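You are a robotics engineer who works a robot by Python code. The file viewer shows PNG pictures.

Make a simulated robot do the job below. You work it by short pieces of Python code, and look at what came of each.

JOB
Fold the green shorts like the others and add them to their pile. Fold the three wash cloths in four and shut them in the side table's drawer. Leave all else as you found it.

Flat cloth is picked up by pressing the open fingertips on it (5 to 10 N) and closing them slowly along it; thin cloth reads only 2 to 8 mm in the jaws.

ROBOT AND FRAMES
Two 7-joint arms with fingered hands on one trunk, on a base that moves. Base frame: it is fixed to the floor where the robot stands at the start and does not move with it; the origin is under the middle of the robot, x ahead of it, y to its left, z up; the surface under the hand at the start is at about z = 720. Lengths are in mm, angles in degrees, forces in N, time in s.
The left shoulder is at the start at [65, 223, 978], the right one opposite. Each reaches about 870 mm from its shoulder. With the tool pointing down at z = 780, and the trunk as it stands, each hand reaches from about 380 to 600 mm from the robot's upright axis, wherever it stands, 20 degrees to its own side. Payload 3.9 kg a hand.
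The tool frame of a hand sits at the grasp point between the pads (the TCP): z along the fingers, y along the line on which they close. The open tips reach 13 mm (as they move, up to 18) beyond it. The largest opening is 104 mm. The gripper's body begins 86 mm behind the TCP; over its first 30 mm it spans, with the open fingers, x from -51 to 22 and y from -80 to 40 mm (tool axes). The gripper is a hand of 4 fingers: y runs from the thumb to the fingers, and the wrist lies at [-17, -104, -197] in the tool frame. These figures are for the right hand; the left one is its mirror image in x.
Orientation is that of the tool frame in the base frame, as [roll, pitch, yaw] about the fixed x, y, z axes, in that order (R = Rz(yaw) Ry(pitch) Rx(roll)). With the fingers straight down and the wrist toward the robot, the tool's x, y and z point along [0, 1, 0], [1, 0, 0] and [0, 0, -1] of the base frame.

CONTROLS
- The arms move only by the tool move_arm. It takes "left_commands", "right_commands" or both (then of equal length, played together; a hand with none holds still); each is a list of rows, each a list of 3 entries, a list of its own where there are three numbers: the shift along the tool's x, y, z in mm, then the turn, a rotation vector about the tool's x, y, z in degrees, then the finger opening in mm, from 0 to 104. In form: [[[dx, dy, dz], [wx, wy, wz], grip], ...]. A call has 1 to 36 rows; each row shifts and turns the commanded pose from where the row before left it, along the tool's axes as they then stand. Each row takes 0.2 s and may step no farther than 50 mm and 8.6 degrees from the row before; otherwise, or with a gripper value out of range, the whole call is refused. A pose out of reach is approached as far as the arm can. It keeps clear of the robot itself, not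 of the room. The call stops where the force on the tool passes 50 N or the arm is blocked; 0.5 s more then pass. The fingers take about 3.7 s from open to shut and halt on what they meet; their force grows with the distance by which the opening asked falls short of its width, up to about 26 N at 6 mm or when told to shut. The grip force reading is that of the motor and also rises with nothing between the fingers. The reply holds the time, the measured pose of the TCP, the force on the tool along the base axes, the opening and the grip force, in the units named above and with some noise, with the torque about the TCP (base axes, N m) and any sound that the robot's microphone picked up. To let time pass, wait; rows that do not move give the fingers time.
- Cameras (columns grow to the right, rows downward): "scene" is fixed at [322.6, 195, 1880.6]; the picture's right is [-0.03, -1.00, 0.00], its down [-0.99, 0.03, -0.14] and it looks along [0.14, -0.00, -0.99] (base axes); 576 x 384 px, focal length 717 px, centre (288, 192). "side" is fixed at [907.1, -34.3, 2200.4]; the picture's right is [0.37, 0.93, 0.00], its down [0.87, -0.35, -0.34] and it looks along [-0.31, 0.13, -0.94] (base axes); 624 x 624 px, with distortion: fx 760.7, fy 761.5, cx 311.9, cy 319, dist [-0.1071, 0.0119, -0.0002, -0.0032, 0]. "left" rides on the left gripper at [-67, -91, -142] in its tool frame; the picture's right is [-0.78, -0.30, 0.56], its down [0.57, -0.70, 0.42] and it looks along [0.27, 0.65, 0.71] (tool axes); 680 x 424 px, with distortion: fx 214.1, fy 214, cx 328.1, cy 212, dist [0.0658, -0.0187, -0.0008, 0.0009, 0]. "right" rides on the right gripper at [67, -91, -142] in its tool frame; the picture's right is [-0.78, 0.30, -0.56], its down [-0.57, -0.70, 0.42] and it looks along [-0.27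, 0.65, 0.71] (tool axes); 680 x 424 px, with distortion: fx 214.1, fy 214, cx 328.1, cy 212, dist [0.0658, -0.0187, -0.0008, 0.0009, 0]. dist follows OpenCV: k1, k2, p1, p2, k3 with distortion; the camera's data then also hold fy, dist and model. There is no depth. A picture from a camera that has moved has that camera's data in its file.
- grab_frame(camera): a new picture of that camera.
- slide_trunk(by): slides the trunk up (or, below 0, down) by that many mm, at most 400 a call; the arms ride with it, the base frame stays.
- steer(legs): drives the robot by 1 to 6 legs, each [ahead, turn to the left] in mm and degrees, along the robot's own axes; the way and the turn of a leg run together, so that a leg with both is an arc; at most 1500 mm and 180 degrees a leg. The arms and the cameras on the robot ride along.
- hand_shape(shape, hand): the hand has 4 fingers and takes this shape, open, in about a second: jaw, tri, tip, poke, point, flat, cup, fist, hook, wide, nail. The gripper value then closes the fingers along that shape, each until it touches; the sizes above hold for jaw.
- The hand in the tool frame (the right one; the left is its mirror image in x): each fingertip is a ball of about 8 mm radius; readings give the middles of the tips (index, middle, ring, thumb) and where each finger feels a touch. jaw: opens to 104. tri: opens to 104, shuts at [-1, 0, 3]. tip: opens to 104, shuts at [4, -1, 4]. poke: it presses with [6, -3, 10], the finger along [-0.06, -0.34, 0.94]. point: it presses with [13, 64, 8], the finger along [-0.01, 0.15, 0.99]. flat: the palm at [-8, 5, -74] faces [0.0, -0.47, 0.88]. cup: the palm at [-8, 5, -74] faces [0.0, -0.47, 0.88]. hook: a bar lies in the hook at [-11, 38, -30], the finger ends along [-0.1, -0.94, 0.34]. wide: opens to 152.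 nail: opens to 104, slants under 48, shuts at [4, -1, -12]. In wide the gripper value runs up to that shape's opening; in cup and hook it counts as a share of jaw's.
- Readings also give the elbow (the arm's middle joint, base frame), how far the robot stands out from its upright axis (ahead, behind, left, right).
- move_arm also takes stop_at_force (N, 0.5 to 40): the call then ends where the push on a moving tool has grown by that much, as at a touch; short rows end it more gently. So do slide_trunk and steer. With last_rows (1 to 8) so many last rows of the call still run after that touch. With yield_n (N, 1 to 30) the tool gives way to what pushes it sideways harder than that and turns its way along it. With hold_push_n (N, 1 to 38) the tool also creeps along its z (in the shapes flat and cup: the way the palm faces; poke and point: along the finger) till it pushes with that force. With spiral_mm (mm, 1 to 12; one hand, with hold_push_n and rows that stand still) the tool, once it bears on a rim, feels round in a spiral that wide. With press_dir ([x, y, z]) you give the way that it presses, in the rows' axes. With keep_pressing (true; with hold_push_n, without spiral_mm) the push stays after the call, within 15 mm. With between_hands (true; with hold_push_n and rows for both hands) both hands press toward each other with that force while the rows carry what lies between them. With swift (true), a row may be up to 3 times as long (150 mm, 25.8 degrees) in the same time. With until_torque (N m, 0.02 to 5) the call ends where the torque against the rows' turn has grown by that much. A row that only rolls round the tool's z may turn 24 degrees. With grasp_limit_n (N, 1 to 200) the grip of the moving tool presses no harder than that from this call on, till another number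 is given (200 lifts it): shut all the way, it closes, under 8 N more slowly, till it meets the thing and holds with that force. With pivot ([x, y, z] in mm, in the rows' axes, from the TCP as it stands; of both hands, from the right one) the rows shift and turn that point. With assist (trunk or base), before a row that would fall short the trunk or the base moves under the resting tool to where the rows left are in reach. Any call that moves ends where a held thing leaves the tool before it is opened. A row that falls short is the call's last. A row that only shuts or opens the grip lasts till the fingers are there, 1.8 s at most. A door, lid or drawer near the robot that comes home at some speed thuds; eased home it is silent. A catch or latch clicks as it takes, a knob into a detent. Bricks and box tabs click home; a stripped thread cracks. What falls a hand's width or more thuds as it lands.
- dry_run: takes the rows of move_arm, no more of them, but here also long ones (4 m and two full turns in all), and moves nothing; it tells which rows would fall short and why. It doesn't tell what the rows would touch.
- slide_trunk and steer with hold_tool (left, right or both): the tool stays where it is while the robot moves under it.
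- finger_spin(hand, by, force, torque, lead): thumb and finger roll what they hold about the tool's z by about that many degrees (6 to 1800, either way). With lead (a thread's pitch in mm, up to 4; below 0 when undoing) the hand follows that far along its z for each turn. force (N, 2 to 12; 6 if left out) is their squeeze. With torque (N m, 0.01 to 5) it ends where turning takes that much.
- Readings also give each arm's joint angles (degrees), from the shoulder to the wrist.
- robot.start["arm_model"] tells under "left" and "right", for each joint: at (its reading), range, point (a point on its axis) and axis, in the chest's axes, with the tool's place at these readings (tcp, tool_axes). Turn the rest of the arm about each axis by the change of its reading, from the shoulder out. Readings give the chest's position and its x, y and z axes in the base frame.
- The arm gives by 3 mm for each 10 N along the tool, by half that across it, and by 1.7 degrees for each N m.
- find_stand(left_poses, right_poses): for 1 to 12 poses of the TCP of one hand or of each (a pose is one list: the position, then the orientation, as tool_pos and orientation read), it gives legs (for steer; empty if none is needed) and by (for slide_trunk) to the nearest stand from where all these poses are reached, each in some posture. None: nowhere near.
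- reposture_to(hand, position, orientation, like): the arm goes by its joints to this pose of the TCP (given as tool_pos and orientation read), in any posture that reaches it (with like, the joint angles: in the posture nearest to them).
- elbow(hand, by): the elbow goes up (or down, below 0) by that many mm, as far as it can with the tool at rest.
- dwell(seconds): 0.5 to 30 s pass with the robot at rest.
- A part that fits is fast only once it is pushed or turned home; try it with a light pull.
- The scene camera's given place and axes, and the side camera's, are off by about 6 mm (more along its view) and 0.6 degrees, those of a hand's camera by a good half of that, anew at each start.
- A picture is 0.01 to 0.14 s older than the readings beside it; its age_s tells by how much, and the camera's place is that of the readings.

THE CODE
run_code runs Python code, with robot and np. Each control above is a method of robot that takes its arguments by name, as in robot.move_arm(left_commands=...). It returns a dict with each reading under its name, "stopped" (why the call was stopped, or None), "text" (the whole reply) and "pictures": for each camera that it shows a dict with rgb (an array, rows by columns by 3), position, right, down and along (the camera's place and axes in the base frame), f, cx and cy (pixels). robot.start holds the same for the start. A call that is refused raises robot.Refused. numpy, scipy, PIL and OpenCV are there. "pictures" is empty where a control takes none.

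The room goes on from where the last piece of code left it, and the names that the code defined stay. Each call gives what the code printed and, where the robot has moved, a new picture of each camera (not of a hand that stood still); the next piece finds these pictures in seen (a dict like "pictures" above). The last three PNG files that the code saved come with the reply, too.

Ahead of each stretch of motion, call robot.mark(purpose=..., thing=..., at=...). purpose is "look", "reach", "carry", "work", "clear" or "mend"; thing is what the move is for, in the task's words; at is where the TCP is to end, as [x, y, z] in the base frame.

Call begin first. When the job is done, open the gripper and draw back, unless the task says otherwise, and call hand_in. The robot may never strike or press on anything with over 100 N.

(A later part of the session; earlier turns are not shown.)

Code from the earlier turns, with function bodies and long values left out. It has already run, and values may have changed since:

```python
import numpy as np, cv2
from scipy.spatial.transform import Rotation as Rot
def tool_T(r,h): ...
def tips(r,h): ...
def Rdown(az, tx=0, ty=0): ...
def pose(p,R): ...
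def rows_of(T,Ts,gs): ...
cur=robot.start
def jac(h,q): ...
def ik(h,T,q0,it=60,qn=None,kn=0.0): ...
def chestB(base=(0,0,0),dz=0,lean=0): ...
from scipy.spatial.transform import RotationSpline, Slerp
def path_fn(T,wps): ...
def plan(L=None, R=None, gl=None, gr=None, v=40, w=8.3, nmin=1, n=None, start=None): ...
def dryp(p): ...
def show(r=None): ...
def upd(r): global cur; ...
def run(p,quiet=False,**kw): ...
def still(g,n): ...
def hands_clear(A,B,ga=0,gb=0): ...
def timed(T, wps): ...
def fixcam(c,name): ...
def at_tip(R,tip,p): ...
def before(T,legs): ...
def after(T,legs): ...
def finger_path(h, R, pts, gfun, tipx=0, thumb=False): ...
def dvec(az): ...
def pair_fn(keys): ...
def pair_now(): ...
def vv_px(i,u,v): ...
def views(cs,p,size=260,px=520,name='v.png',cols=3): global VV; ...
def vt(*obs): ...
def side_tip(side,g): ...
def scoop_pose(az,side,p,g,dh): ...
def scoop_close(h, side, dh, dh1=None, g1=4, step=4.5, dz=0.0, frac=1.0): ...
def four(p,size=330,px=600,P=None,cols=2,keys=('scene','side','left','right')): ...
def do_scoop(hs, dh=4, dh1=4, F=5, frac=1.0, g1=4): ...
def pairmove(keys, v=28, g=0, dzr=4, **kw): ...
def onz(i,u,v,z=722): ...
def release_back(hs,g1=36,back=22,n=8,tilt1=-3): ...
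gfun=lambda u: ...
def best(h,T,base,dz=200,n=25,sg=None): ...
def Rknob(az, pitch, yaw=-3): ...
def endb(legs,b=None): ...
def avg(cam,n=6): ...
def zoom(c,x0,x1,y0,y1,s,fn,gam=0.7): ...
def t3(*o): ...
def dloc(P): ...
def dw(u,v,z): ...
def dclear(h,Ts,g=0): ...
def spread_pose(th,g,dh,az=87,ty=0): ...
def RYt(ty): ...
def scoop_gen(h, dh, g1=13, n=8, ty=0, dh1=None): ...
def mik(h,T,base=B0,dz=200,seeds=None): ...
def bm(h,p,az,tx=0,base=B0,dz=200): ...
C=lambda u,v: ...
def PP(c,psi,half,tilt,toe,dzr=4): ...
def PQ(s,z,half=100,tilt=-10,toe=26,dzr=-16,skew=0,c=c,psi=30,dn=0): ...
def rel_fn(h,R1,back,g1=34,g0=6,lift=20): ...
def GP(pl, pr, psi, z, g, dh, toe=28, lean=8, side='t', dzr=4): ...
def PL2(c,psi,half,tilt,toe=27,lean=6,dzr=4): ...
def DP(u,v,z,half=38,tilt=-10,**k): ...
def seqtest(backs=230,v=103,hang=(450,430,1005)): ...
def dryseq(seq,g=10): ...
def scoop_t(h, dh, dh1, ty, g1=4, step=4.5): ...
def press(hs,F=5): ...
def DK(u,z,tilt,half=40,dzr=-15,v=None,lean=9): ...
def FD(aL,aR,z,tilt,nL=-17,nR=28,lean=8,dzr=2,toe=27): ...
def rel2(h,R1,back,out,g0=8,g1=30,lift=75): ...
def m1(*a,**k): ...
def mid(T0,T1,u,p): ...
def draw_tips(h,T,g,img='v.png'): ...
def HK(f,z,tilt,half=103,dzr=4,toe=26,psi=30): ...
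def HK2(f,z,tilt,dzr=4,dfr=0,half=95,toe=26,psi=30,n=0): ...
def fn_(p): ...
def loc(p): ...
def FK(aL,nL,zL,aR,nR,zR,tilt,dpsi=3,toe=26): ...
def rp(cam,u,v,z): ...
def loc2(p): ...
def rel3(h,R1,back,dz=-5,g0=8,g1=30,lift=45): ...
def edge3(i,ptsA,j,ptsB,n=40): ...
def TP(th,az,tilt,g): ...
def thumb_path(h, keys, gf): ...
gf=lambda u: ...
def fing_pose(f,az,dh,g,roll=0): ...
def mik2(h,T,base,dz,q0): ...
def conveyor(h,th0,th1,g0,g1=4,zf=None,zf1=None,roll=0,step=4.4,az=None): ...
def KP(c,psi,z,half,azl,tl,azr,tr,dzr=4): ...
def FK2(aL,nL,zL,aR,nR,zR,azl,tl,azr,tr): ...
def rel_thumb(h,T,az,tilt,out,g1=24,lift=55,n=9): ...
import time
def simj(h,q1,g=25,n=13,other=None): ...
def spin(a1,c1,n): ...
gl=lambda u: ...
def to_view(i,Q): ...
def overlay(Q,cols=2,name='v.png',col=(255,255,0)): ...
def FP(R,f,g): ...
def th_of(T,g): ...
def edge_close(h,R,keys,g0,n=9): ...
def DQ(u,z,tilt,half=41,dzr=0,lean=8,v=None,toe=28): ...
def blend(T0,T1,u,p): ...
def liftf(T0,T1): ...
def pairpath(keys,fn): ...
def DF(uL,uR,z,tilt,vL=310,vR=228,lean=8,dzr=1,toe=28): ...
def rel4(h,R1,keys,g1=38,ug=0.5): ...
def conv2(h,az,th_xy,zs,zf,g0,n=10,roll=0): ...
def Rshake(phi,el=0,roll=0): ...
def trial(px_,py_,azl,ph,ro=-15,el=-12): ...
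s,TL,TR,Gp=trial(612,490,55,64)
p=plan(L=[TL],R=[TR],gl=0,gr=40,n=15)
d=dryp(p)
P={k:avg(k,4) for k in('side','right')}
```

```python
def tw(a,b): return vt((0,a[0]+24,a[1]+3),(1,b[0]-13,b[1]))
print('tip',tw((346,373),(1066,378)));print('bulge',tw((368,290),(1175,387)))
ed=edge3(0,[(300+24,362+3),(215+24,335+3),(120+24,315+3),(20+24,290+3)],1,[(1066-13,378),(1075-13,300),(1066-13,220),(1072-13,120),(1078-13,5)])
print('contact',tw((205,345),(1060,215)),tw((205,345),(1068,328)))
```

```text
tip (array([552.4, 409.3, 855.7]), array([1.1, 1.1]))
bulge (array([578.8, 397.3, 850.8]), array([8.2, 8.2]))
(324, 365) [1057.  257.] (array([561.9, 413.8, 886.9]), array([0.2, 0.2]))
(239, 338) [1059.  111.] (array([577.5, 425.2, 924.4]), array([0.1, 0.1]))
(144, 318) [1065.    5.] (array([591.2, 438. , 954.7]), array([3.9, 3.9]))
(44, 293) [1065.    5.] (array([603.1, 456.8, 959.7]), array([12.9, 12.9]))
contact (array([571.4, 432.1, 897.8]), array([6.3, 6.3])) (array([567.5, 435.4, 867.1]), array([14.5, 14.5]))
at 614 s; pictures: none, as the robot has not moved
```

```python
print('C3 guess',tw((235,315),(1100,316)),tw((250,300),(1100,316)))
Rg=Rshake(44,-10,-10);g0=42
T=tool_T(cur,'right');th0=th_of(T,40);print(th0.round())
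S=Slerp([0,0.55,1],Rot.from_matrix([T[:3,:3],Rg,Rg]))
f=finger_path('right',lambda u:S(np.clip(u,0,1)).as_matrix(),[(0,th0),(0.4,(514,408,868)),(0.68,(534,427,870)),(1,(569,423,870))],lambda u:g0,thumb=True)
p=plan(R=f,gr=g0,n=10);d=dryp(p);print(d)
for u in np.linspace(0,1,6): print(th_of(f(u),g0).round(),(f(u)[:3,3]+f(u)[:3,:3]@side_tip('f',g0)).round())
Tc=at_tip(Rg,side_tip('t',4),(572,420,870))
print(robot.dry_run(right_commands=rows_of(T,[f(0.5),f(1),Tc],g0))['text'][:200])
```

```text
C3 guess (array([576.1, 427.3, 869.4]), array([12.4, 12.4])) (array([579. , 426.1, 867.6]), array([9.5, 9.5]))
[512. 364. 862.]
(10, 'every row is in reach')
[512. 364. 862.] [566. 343. 876.]
[513. 389. 865.] [563. 360. 878.]
[514. 408. 868.] [560. 373. 879.]
[527. 425. 870.] [569. 385. 880.]
[545. 427. 870.] [588. 387. 880.]
[569. 423. 870.] [612. 383. 880.]
every row is in reach
right fingertips at the last pose, as now bent (base frame): [[601.0, 397.0, 885.0], [601.0, 392.0, 866.0], [598.0, 385.0, 846.0], [560.0, 433.0, 867.0]]
at 614 s; pictures: scene, side
```

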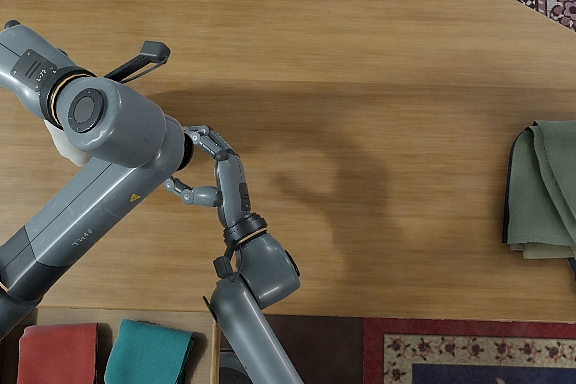

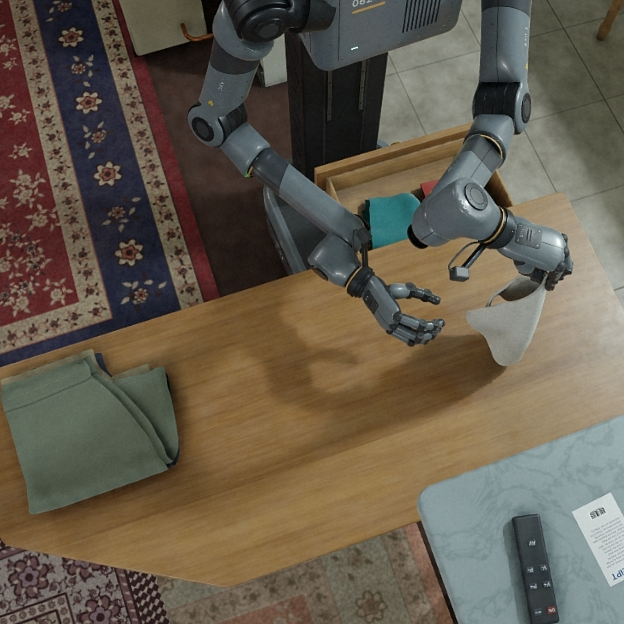

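```python
PR0=P['right']
p=plan(R=lambda u:f(0.70*u),gr=g0,n=8);d=dryp(p);print(d)
if 'every' in d[1]:
    robot.mark(purpose='reach',thing='white wash cloth',at=f(1)[:3,3].round().tolist())
    run(p);print(tips(cur,'right').round())
    P={k:avg(k,3) for k in('side','right','scene')}
    views([fixcam(P['side'],'side'),fixcam(P['right'],'right'),fixcam(PR0,'right')],(562,415,866),size=160,px=600,cols=3);overlay(tips(cur,'right'),cols=3)
```

```text
(8, 'every row is in reach')
t 616.7 stopped None base [-16.3, 440.0, 0.2] chest z 1232.9
l [611.9, 489.7, 1068.9] az 55 z [0.21, 0.31, -0.93] F [0.3, 0.1, -0.2] open 0.0 gf 25.8 q [50, -6, -33, 73, -38, -115, 79] el [282, 582, 1060]
r [554.8, 405.7, 875.1] az -44 z [0.71, 0.69, -0.17] F [2.0, 1.0, -0.5] open 41.9 gf 0.0 q [4, 27, -42, 105, 115, 38, -16] el [97, 106, 968]
   right joints allow a turn about the tool's z of : [40.0, -360.0]
[[578. 392. 887.]
 [578. 386. 868.]
 [576. 379. 849.]
 [536. 428. 870.]]
at 617 s; pictures: scene, right, side, v.png
```

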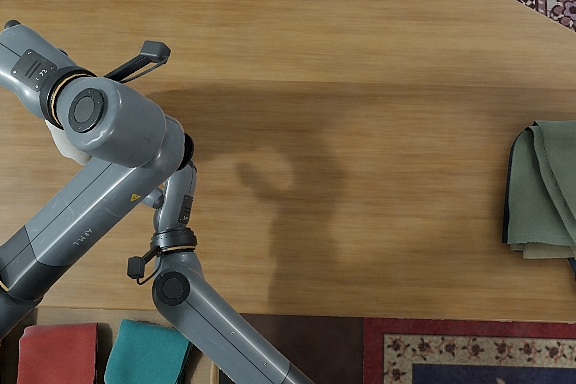

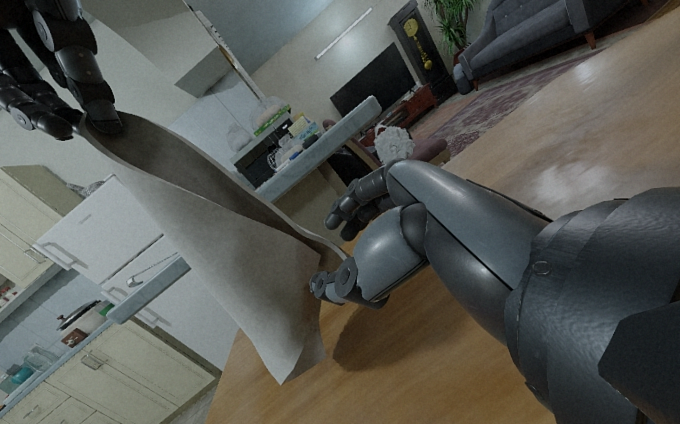

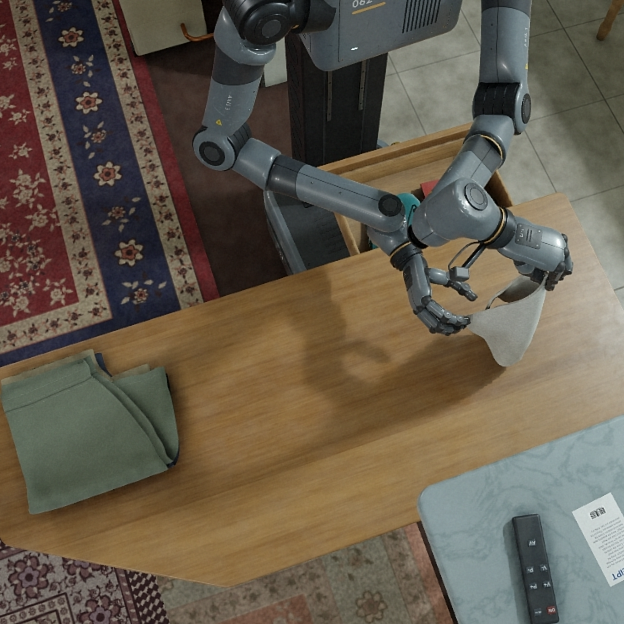

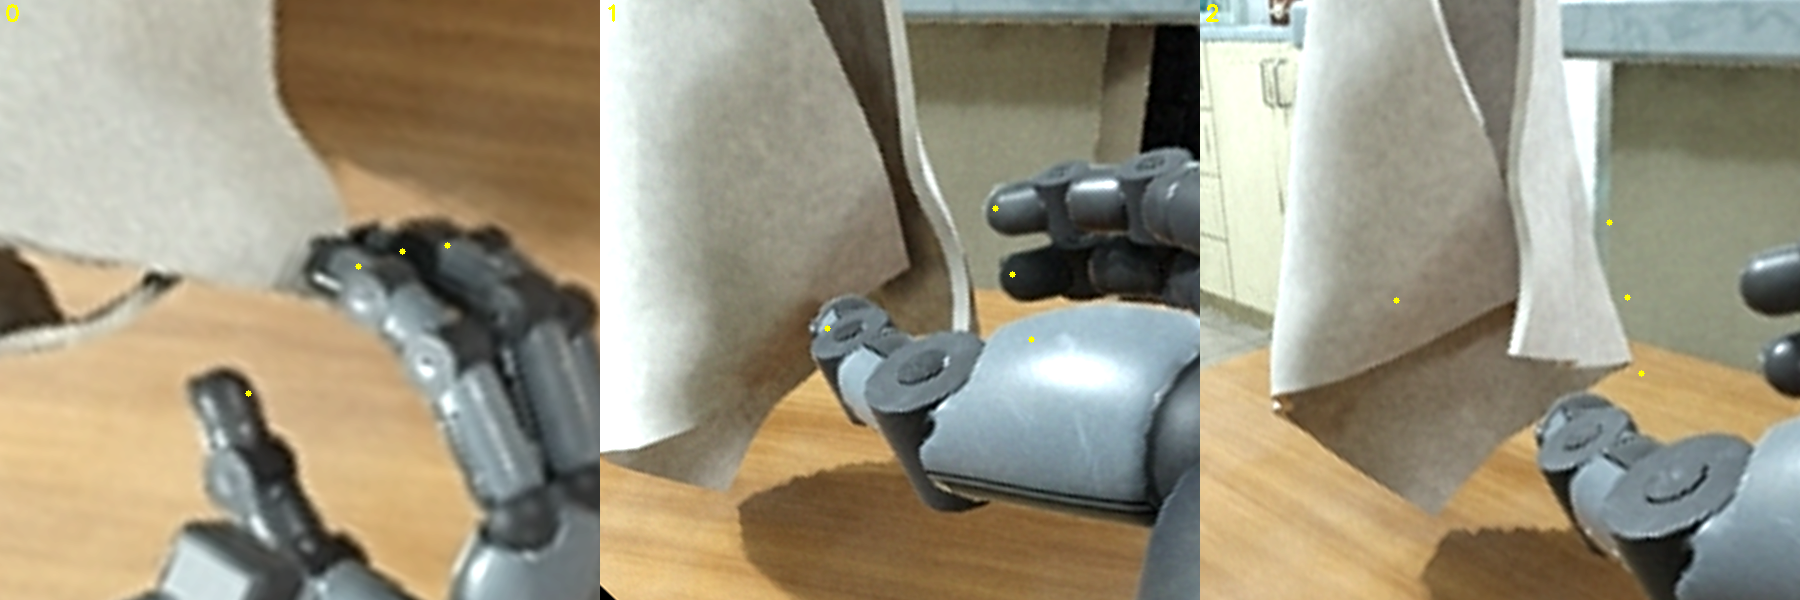

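```python
o=-14
for q in[(1546,289),(1535,293),(1525,297)]: print('C3',vt((1,909+o,268),(2,q[0]+o,q[1])))
print('C3 side',vt((1,909+o,268),(0,185+28,268)),vt((1,909+o,268),(0,200+28,240)))
ed=edge3(1,[(958+o,320),(957+o,260),(935+o,205),(912+o,150),(900+o,60)],2,[(1512+o,353),(1523+o,280),(1515+o,200),(1520+o,100),(1527+o,5)])
ed=edge3(1,[(958+o,320),(957+o,260),(935+o,205),(912+o,150),(900+o,60)],0,[(325+28,300),(290+28,294),(200+28,278),(100+28,258),(5+28,238)])
```

```text
C3 (array([585.2, 420.4, 863.6]), array([1.4, 1.4]))
C3 (array([578.9, 419.5, 865.2]), array([2.4, 2.4]))
C3 (array([573.4, 418.6, 866.6]), array([3.4, 3.4]))
C3 side (array([571.9, 426.8, 874. ]), array([9.4, 9.4])) (array([578.7, 426. , 870.3]), array([7.3, 7.3]))
(944, 320) [1504.  316.] (array([546. , 401.7, 869.1]), array([0.2, 0.2]))
(943, 260) [1506.  253.] (array([548.1, 402.5, 884.1]), array([0.1, 0.1]))
(921, 205) [1501.  195.] (array([553.7, 408.5, 896. ]), array([0.5, 0.5]))
(898, 150) [1503.  154.] (array([565., 416., 905.]), array([0.6, 0.6]))
(886, 60) [1509.   63.] (array([572.2, 420. , 926.1]), array([0.3, 0.3]))
(944, 320) [349. 299.] (array([562. , 402.9, 860.9]), array([0.2, 0.2]))
(943, 260) [324. 295.] (array([566.6, 404.4, 876.4]), array([0.2, 0.2]))
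(921, 205) [288. 289.] (array([570.9, 410.5, 889.7]), array([0.3, 0.3]))
(898, 150) [242. 280.] (array([575.6, 418. , 903. ]), array([0.3, 0.3]))
(886, 60) [202. 273.] (array([582.1, 421.7, 924.5]), array([0.1, 0.1]))
at 617 s; pictures: none, as the robot has not moved
```

```python
T=tool_T(cur,'right');th0=th_of(T,g0)
f=finger_path('right',Rg,[(0,th0),(0.45,(549,417,869)),(1,(569,413,868))],lambda u:g0,thumb=True)
p=plan(R=f,gr=g0,n=6);d=dryp(p);print(d)
if 'every' in d[1]:
    robot.mark(purpose='reach',thing='white wash cloth',at=f(1)[:3,3].round().tolist())
    run(p);print(tips(cur,'right').round())
    P={k:avg(k,2) for k in('side','right','left')}
    four((570,412,866),size=150,px=600,P=P,keys=('side','right','left'),cols=3)
```

```text
(6, 'every row is in reach')
t 618.2 stopped None base [-16.3, 440.0, 0.2] chest z 1232.9
l [611.8, 489.9, 1068.9] az 55 z [0.21, 0.31, -0.93] F [0.3, 0.1, 0.0] open 0.0 gf 26.2 q [50, -6, -33, 73, -38, -115, 79] el [282, 582, 1060]
r [589.1, 390.8, 874.3] az -44 z [0.71, 0.69, -0.17] F [1.9, 1.1, -0.5] open 41.9 gf 0.0 q [8, 27, -40, 100, 117, 35, -15] el [119, 107, 972]
   right joints allow a turn about the tool's z of : [30.0, -360.0]
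[[612. 377. 887.]
 [612. 371. 868.]
 [610. 364. 849.]
 [570. 413. 869.]]
at 618 s; pictures: scene, right, side, v.png
```

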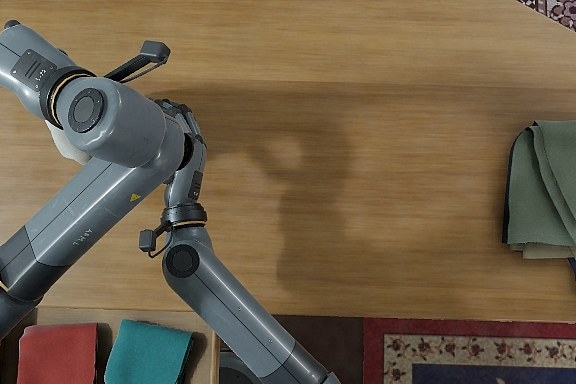

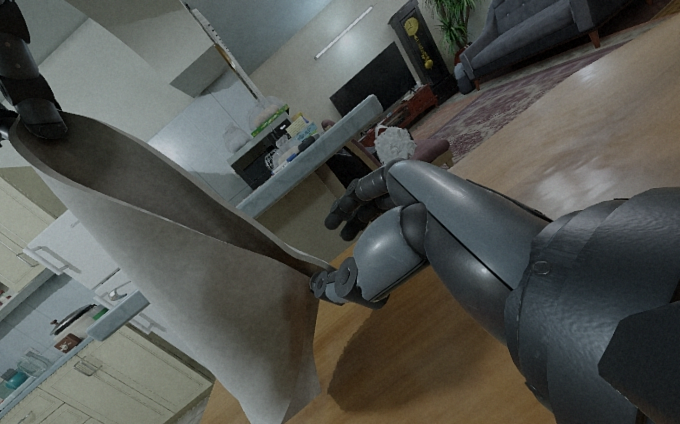

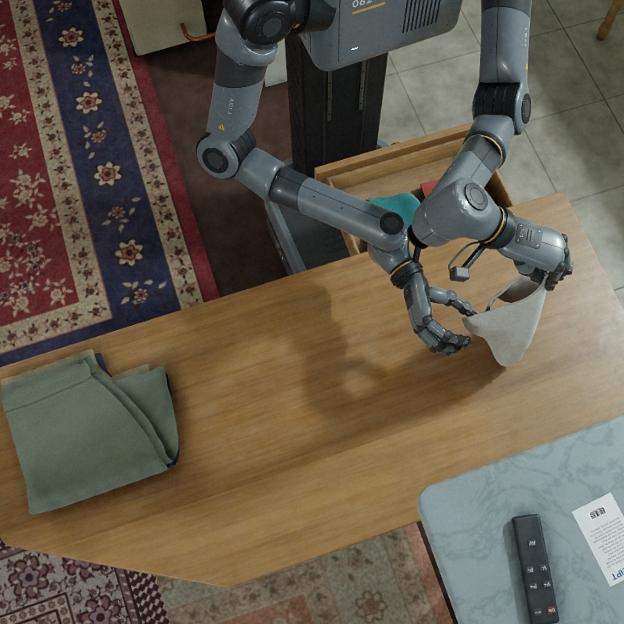

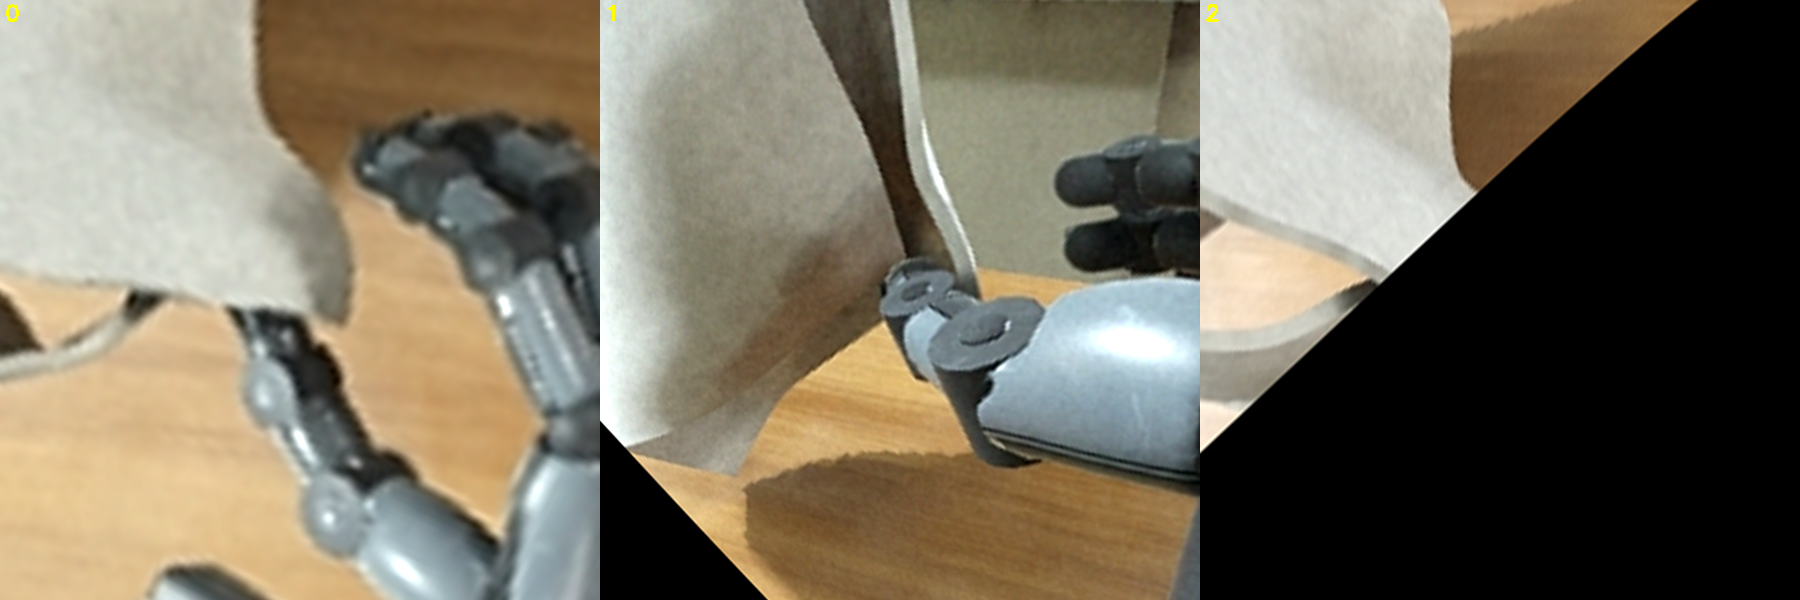

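```python
T=tool_T(cur,'right');th0=th_of(T,g0);n=8
gs=np.linspace(g0,4,n+1)[1:];us=(g0-gs)/(g0-4)
Ts=[at_tip(Rg,side_tip('t',g),th0+(np.array([580,408,868])-th0)*min(1,u*1.3)) for g,u in zip(gs,us)]
p={'right_commands':rows_of(T,Ts,[g if g>=12 else 0 for g in gs])+still(0,5)};d=dryp(p);print(d)
if 'every' in d[1]:
    robot.mark(purpose='reach',thing='white wash cloth',at=Ts[-1][:3,3].round().tolist())
    run(p);print(tips(cur,'right').round(),cur['right_fingertips'])
    P={k:avg(k,2) for k in('side','right','left')}
    four((580,408,866),size=150,px=600,P=P,keys=('side','right','left'),cols=3)
```

```text
(13, 'every row is in reach')
t 622.0 stopped None base [-16.3, 440.0, 0.2] chest z 1233.0
l [611.7, 489.8, 1068.9] az 55 z [0.21, 0.31, -0.93] F [0.2, 0.3, 0.0] open 0.0 gf 25.7 q [50, -6, -33, 73, -38, -115, 79] el [282, 582, 1060]
r [586.6, 398.7, 870.0] az -44 z [0.71, 0.68, -0.17] F [1.9, 1.5, -0.5] open 0.0 gf 26.3 q [8, 25, -41, 99, 115, 35, -14] el [118, 113, 969]
   left_mean force : [0.18, 0.25, -0.08]
   right_mean force : [2.09, 1.19, -0.72]
   right joints allow a turn about the tool's z of : [30.0, -360.0]
[[594. 401. 877.]
 [594. 395. 860.]
 [588. 392. 842.]
 [584. 407. 868.]] [[7.1, 4.9, 5.2], [-10.6, 5.7, 4.8], [-29.2, 0.3, 0.9], [0.0, -7.7, 3.9]]
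at 623 s; pictures: scene, right, side, v.png
```

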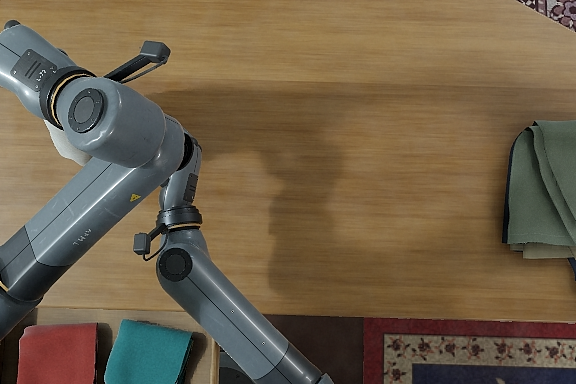

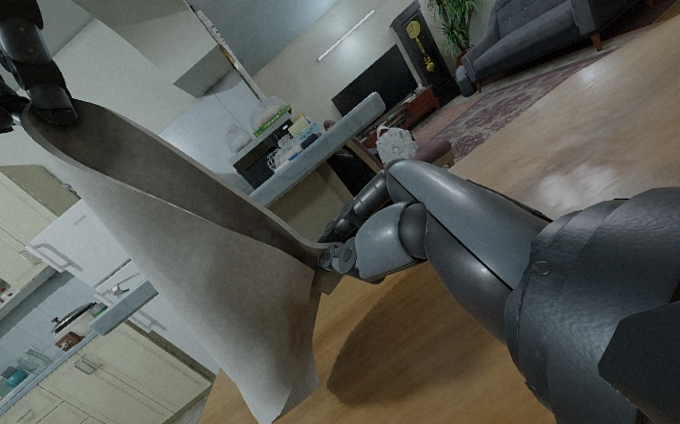

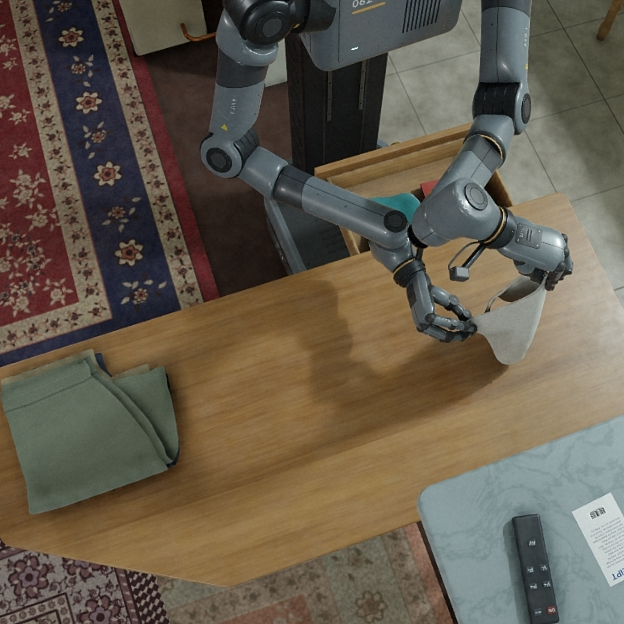

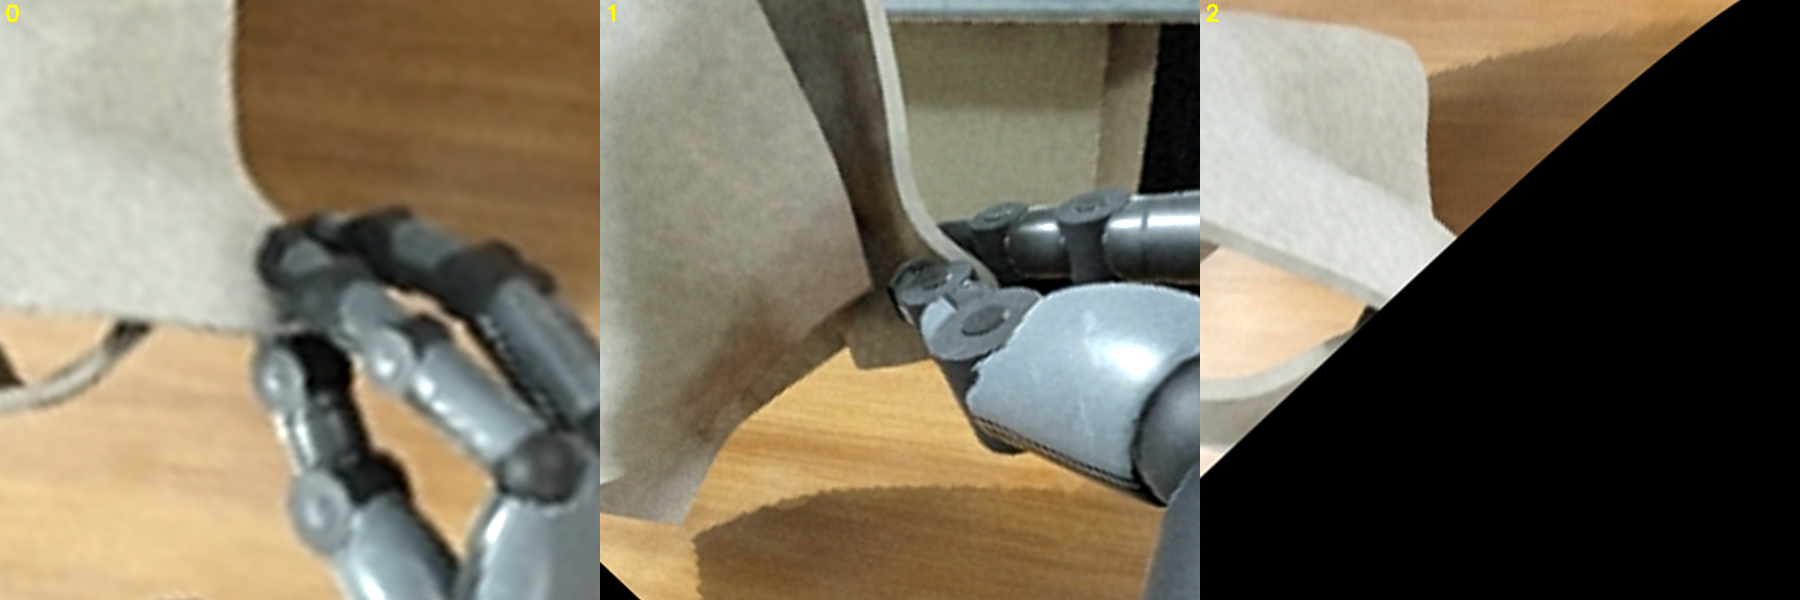

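```python
psi=20;Fv=dvec(psi);Nv=dvec(psi+90);CW=np.array([386,452,0.])
def WK(f_,z,tilt,half=103,toe=28,lean=14,dzr=3,n=0,dfr=0):
    a,b=PL2(CW+f_*Fv+n*Nv+[0,0,z],psi,half,tilt,toe=toe,lean=lean,dzr=dzr);b[:3,3]+=dfr*Fv;return a,b
legs=[(-75,0)];bN=after(np.eye(4),legs)[1];dz=cur['chest position'][2]-979.4
for k in[(10,990,-15),(-10,965,-12),(80,890,-25),(200,800,-35),(120,800,-35),(20,745,-35)]:
    A,B=WK(*k);print(k,mik('left',A,bN,dz),mik('right',B,bN,dz))
A,B=WK(20,992,-15);A_,B_=before(A,legs),before(B,legs)
TA,TB=tool_T(cur,'left'),tool_T(cur,'right')
f=timed(TA,[(0.4,blend(TA,A_,0.42,(565,515,1052))),(1,A_)]);g=timed(TB,[(0.4,pose((555,375,905),Rshake(66,-28,-32))),(1,B_)])
print([round(np.linalg.norm(f(u)[:3,3]-g(u)[:3,3])) for u in np.linspace(0,1,11)],[round(hands_clear(f(u),g(u))) for u in np.linspace(0,1,6)])
p=plan(L=f,R=g,gl=0,gr=0,n=19);print(dryp(p),max(np.linalg.norm(r[1]) for r in p['right_commands']))
```

```text
(10, 990, -15) (-99,) (21, [13, 1, -5, 123, 36, -94, -21])
(-10, 965, -12) (-99,) (20, [10, 0, -5, 124, 36, -95, -22])
(80, 890, -25) (21, [-6, 33, -34, 123, -11, -48, 44]) (38, [12, 15, -16, 106, 46, -59, -28])
(200, 800, -35) (60, [16, 42, -49, 84, -44, -25, 94]) (54, [47, 31, -59, 65, 110, -12, -59])
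(120, 800, -35) (47, [-1, 36, -41, 97, -46, -28, 80]) (64, [33, 41, -66, 80, 11, 5, 37])
(20, 745, -35) (49, [-17, 26, -36, 95, -77, -22, 94]) (62, [10, 39, -49, 82, -28, 13, 55])
[220, 218, 214, 209, 203, 198, 193, 190, 190, 195, 206] [185, 178, 167, 153, 149, 153]
(19, 'every row is in reach') 5.844882618539526
at 627 s; pictures: scene, side
```

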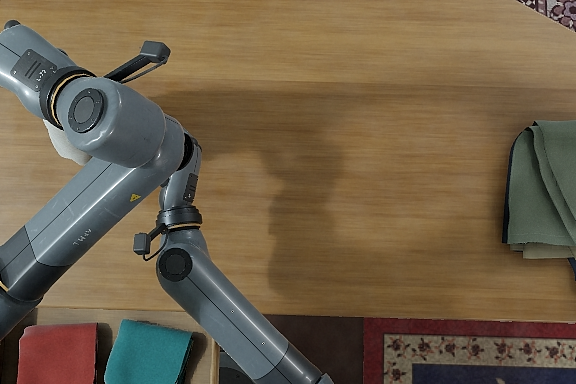

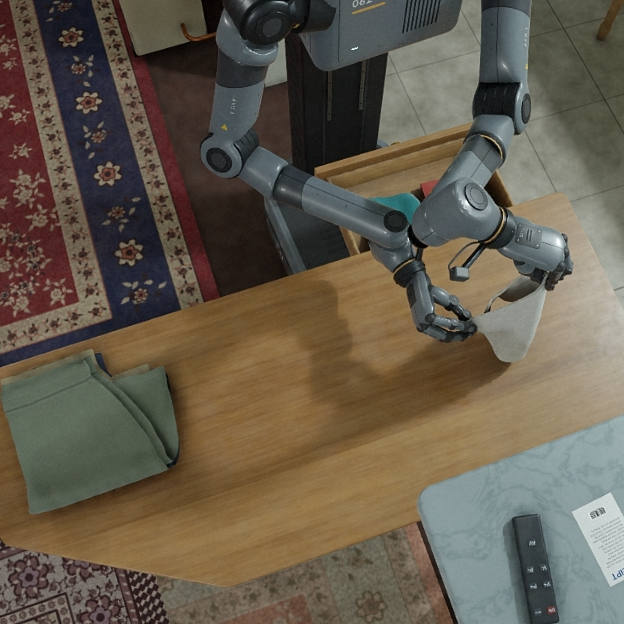

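```python
CW=np.array([415,455,0.]);legs=[(-112,0)];bN=after(np.eye(4),legs)[1]
for k in[(10,990,-15),(-10,965,-12),(80,890,-25),(200,800,-35),(120,800,-35),(20,745,-35)]:
    A,B=WK(*k);print(k,mik('left',A,bN,dz),mik('right',B,bN,dz))
cS=CW+62*Fv;print(cS,[m1('left',pose((cS[0],cS[1],733),Rdown(a,0)),bN,dz) for a in(-70,-40)],m1('left',pose((425,450,733),Rdown(-3,0)),bN,dz))
A,B=WK(10,992,-15);A_,B_=before(A,legs),before(B,legs);print(A_[:3,3].round(),B_[:3,3].round())
f=timed(TA,[(0.4,blend(TA,A_,0.42,(582,518,1052))),(1,A_)]);g=timed(TB,[(0.4,pose((578,376,905),Rshake(66,-28,-32))),(1,B_)])
print([round(np.linalg.norm(f(u)[:3,3]-g(u)[:3,3])) for u in np.linspace(0,1,11)],[round(hands_clear(f(u),g(u))) for u in np.linspace(0,1,6)])
p=plan(L=f,R=g,gl=0,gr=0,n=17);print(dryp(p),max(np.linalg.norm(r[1]) for r in p['right_commands']))
```

```text
(10, 990, -15) (14, [1, -9, -17, 130, -7, -83, 4]) (34, [24, 17, -10, 110, 49, -81, -14])
(-10, 965, -12) (13, [-4, -10, -20, 131, -7, -82, 4]) (32, [20, 17, -11, 112, 48, -83, -14])
(80, 890, -25) (31, [1, 18, -25, 113, -3, -49, 25]) (52, [28, 29, -30, 92, 60, -44, -21])
(200, 800, -35) (64, [30, 41, -58, 68, -47, -20, 108]) (-99,)
(120, 800, -35) (58, [12, 37, -45, 86, -42, -26, 85]) (57, [43, 34, -55, 69, 107, -14, -58])
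(20, 745, -35) (56, [0, 33, -46, 88, -65, -28, 98]) (65, [29, 42, -67, 79, 30, 9, 15])
[473.3 476.2   0. ] [55, 59] 54
[501. 556. 992.] [572. 362. 995.]
[220, 218, 214, 209, 204, 199, 195, 192, 192, 197, 206] [185, 178, 169, 154, 152, 153]
(17, 'every row is in reach') 6.599061020931723
at 630 s; pictures: scene, side
```

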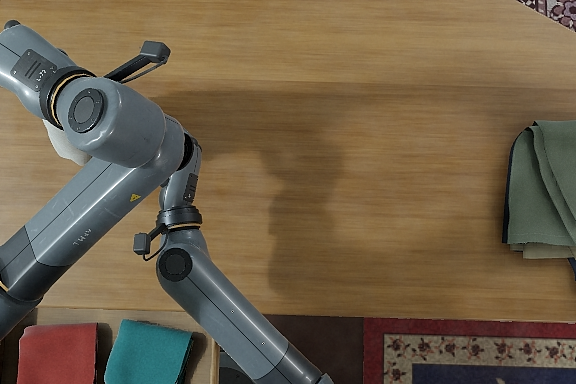

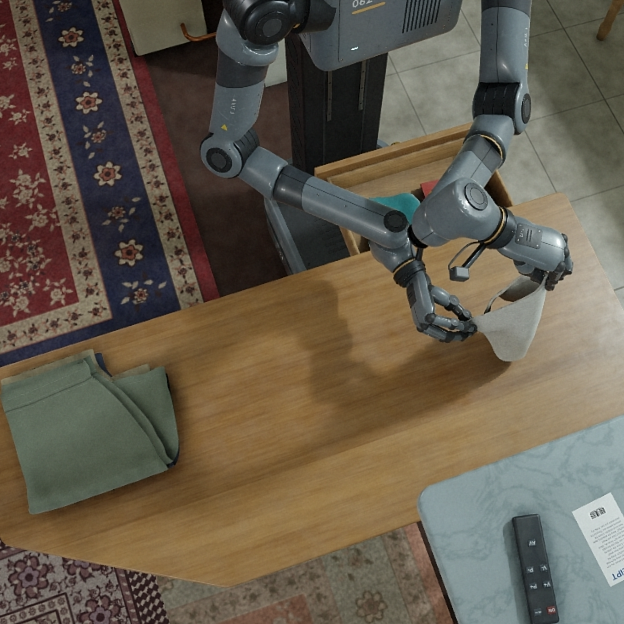

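```python
robot.mark(purpose='work',thing='white wash cloth',at=A[:3,3].round().tolist())
run(p);print(cur['left_fingertips'],cur['right_fingertips'])
P=four((A_[:3,3]+B_[:3,3])/2-[0,0,110],size=420,px=600)
```

```text
t 634.6 stopped None base [-16.3, 440.0, 0.2] chest z 1233.7
l [501.3, 555.2, 991.8] az -9 z [0.21, -0.16, -0.96] F [0.0, 0.0, -0.3] open 0.0 gf 26.6 q [6, 25, -25, 133, 8, -77, 34] el [108, 775, 970]
r [570.8, 361.6, 995.0] az 48 z [0.06, 0.25, -0.97] F [0.2, 0.8, -0.6] open 0.0 gf 25.9 q [112, 62, -125, 111, 134, -2, -17] el [283, 68, 1380]
   left joints allow a turn about the tool's z of : [240.0, -70.0]
   right joints allow a turn about the tool's z of : [20.0, -180.0]
[[-7.4, 4.5, 3.8], [11.9, 6.5, 4.8], [29.0, -1.0, -0.2], [2.9, -7.7, 4.1]] [[7.0, 6.2, 4.8], [-11.0, 4.5, 5.4], [-29.2, 0.3, 0.9], [0.1, -6.1, 3.1]]
at 635 s; pictures: scene, right, left, side, v.png
```

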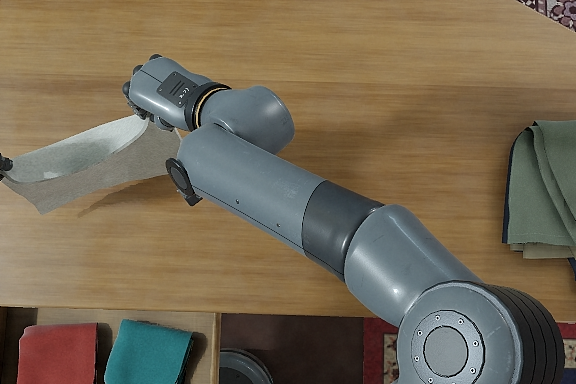

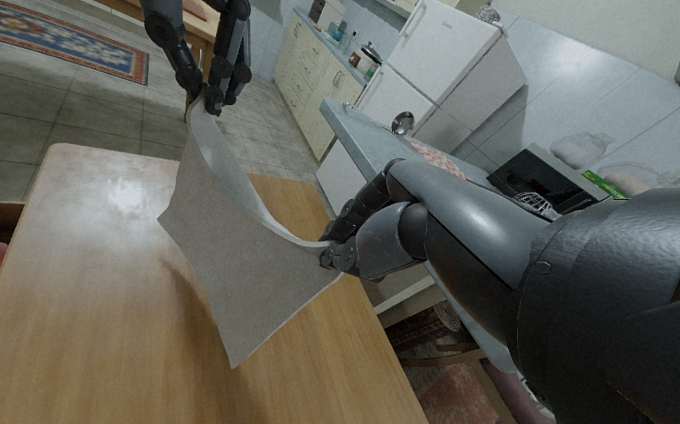

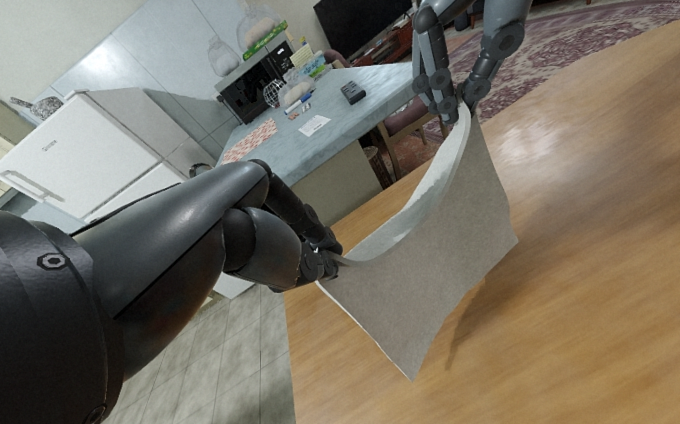

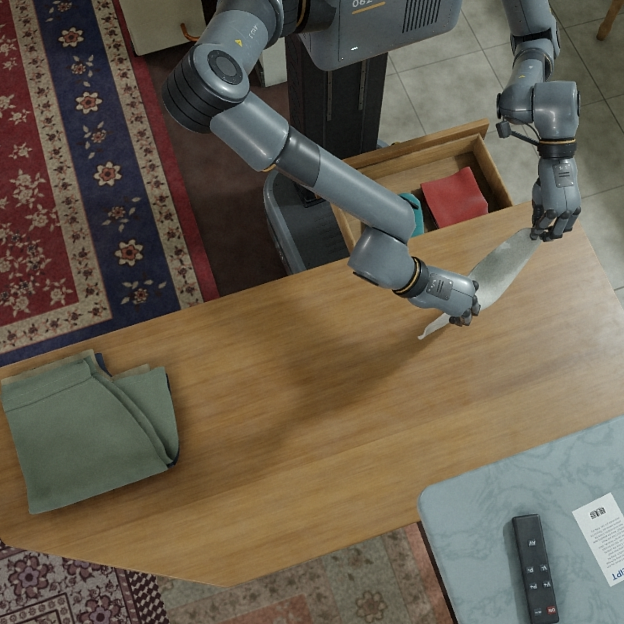

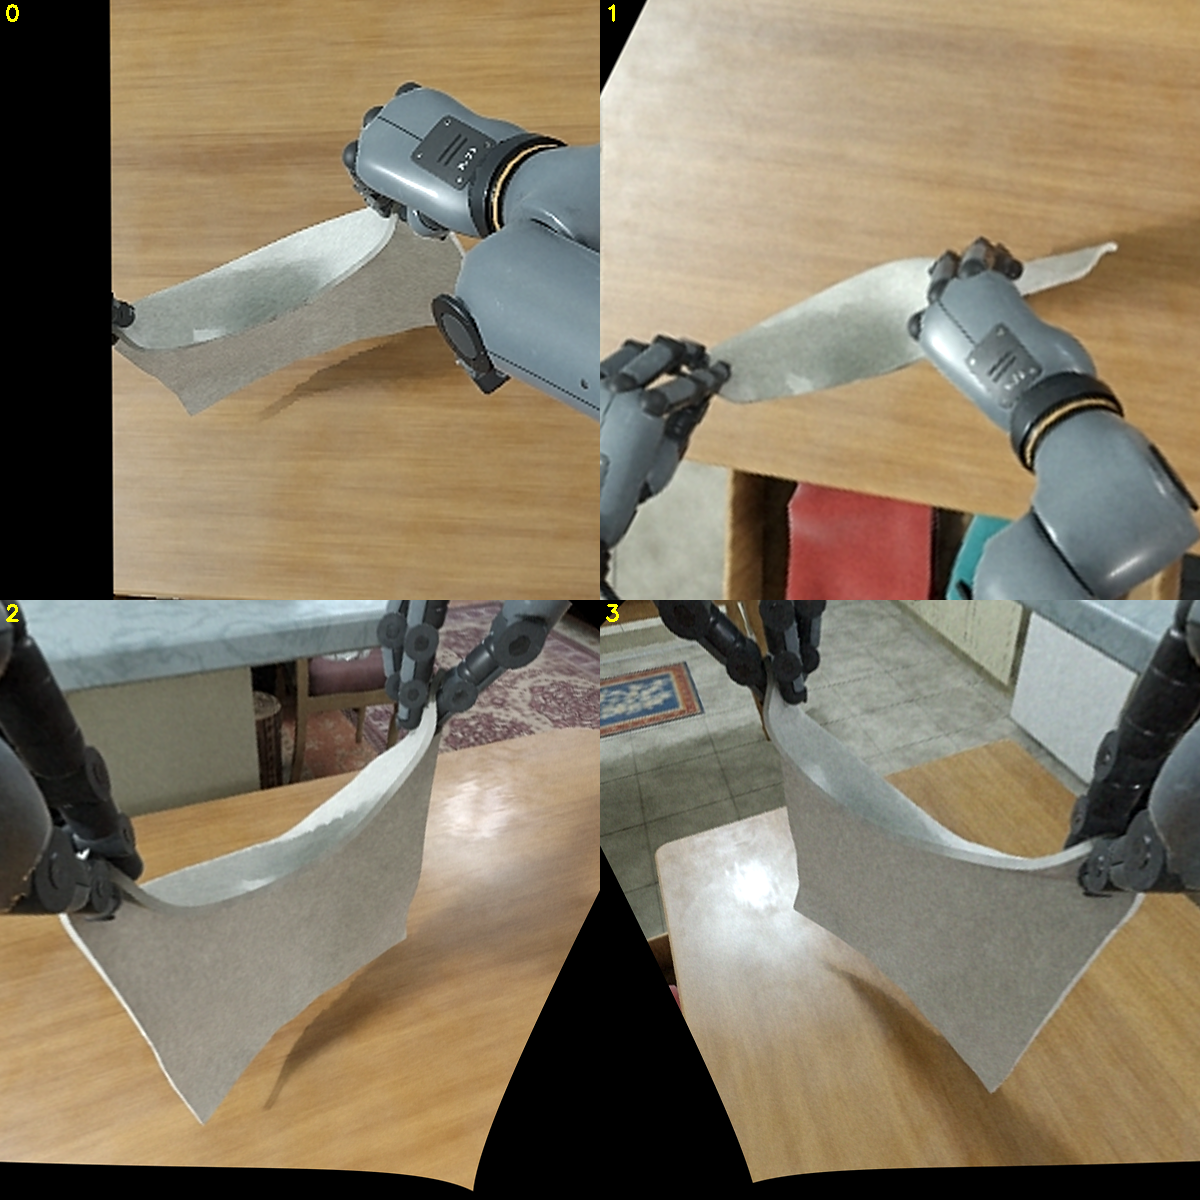

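```python
def selfmo(h,sgn,n=60):
    q=np.array(cur[h+'_joint angles'],float);C=chestB(tuple(cur['robot x, y, heading']),cur['chest position'][2]-979.4,0)
    P0,R0,J,pts=jac(h,q);T0=pose(P0,R0);prev=None
    for i in range(n):
        P_,R_,J,pts=jac(h,q);v=np.linalg.svd(J)[2][-1]
        if prev is None:
            z0=pts[3][2];z1=jac(h,q+v)[3][3][2];v=v*np.sign((z1-z0)*sgn)
        elif v@prev<0: v=-v
        prev=v;q,e,_=ik(h,T0,q+v*5,it=8)
        if i%6==0: print(q.round().astype(int).tolist(),(C[:3,:3]@pts[3]+C[:3,3]).round(),round(e,1))
selfmo('right',-1)
```

```text
[112, 62, -126, 112, 130, -2, -14] [ 286.   68. 1378.] 0.0
[113, 62, -129, 114, 109, 2, 7] [ 285.   67. 1378.] 0.0
[121, 54, -143, 114, 100, 13, 22] [ 290.   96. 1401.] 0.0
[124, 50, -147, 113, 100, 18, 25] [ 294.  124. 1418.] 3.2
[124, 50, -147, 113, 100, 18, 25] [ 294.  124. 1418.] 3.2
[124, 50, -147, 113, 100, 18, 25] [ 294.  124. 1418.] 3.2
[124, 50, -147, 113, 100, 18, 25] [ 294.  124. 1418.] 3.2
[124, 50, -147, 113, 100, 18, 25] [ 294.  124. 1418.] 3.2
[124, 50, -147, 113, 100, 18, 25] [ 294.  124. 1418.] 3.2
[124, 50, -147, 113, 100, 18, 25] [ 294.  124. 1418.] 3.2
at 635 s; pictures: none, as the robot has not moved
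```

```python
selfmo('right',+1,n=90)
def seqW(keys,legs): return [tuple(before(T,legs) for T in WK(*k)) for k in keys]
keys=[(-5,968,-13),(40,930,-20),(100,875,-28),(150,835,-33),(122,835,-35),(80,826,-35),(45,800,-35),(25,770,-35),(18,742,-35)]
print(dryseq(seqW(keys,legs),0))
```

```text
[112, 62, -125, 111, 138, -3, -20] [ 286.   68. 1378.] 0.0
[114, 60, -125, 107, 159, -5, -40] [ 289.   75. 1383.] 0.0
[114, 60, -126, 106, 164, -6, -45] [ 290.   79. 1385.] 0.1
[114, 60, -126, 106, 164, -6, -45] [ 290.   79. 1385.] 0.1
[114, 60, -126, 106, 164, -6, -45] [ 290.   79. 1385.] 0.1
[114, 60, -126, 106, 164, -6, -45] [ 290.   79. 1385.] 0.1
[114, 60, -126, 106, 164, -6, -45] [ 290.   79. 1385.] 0.1
[114, 60, -126, 106, 164, -6, -45] [ 290.   79. 1385.] 0.1
[114, 60, -126, 106, 164, -6, -45] [ 290.   79. 1385.] 0.1
[114, 60, -126, 106, 164, -6, -45] [ 290.   79. 1385.] 0.1
[114, 60, -126, 106, 164, -6, -45] [ 290.   79. 1385.] 0.1
[114, 60, -126, 106, 164, -6, -45] [ 290.   79. 1385.] 0.1
[114, 60, -126, 106, 164, -6, -45] [ 290.   79. 1385.] 0.1
[114, 60, -126, 106, 164, -6, -45] [ 290.   79. 1385.] 0.1
[114, 60, -126, 106, 164, -6, -45] [ 290.   79. 1385.] 0.1
every row is in reach
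at 637 s; pictures: scene, side
```

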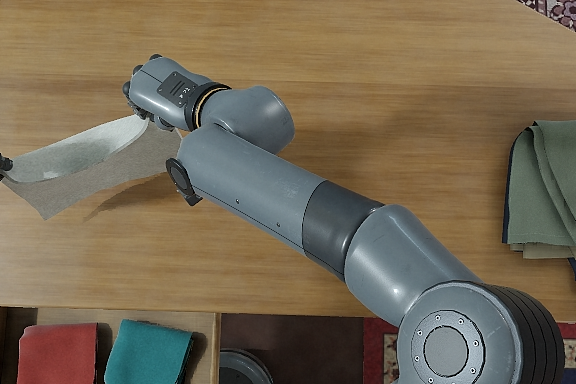

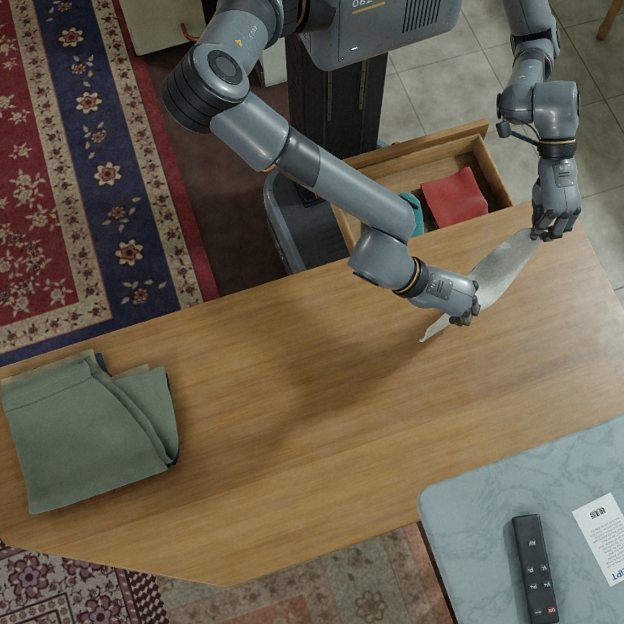

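```python
robot.mark(purpose='work',thing='white wash cloth',at=A[:3,3].round().tolist())
r=robot.steer(legs=[[-112,0]]);upd(r);show()
time.sleep(2.5)
c=(tool_T(cur,'left')[:3,3]+tool_T(cur,'right')[:3,3])/2
P=four(c-[0,0,150],size=420,px=600)
```

```text
t 638.7 stopped None base [-127.4, 439.1, 0.1] chest z 1233.6
l [388.8, 555.2, 992.8] az -9 z [0.21, -0.16, -0.96] F [0.0, 0.0, -0.4] open 0.0 gf 26.0 q [6, 25, -26, 133, 8, -77, 34] el [-2, 775, 970]
r [458.8, 361.4, 996.2] az 49 z [0.07, 0.25, -0.97] F [0.1, 0.6, -0.5] open 0.0 gf 25.7 q [112, 62, -125, 111, 134, -2, -17] el [173, 68, 1380]
at 642 s; pictures: scene, right, left, side, v.png
```

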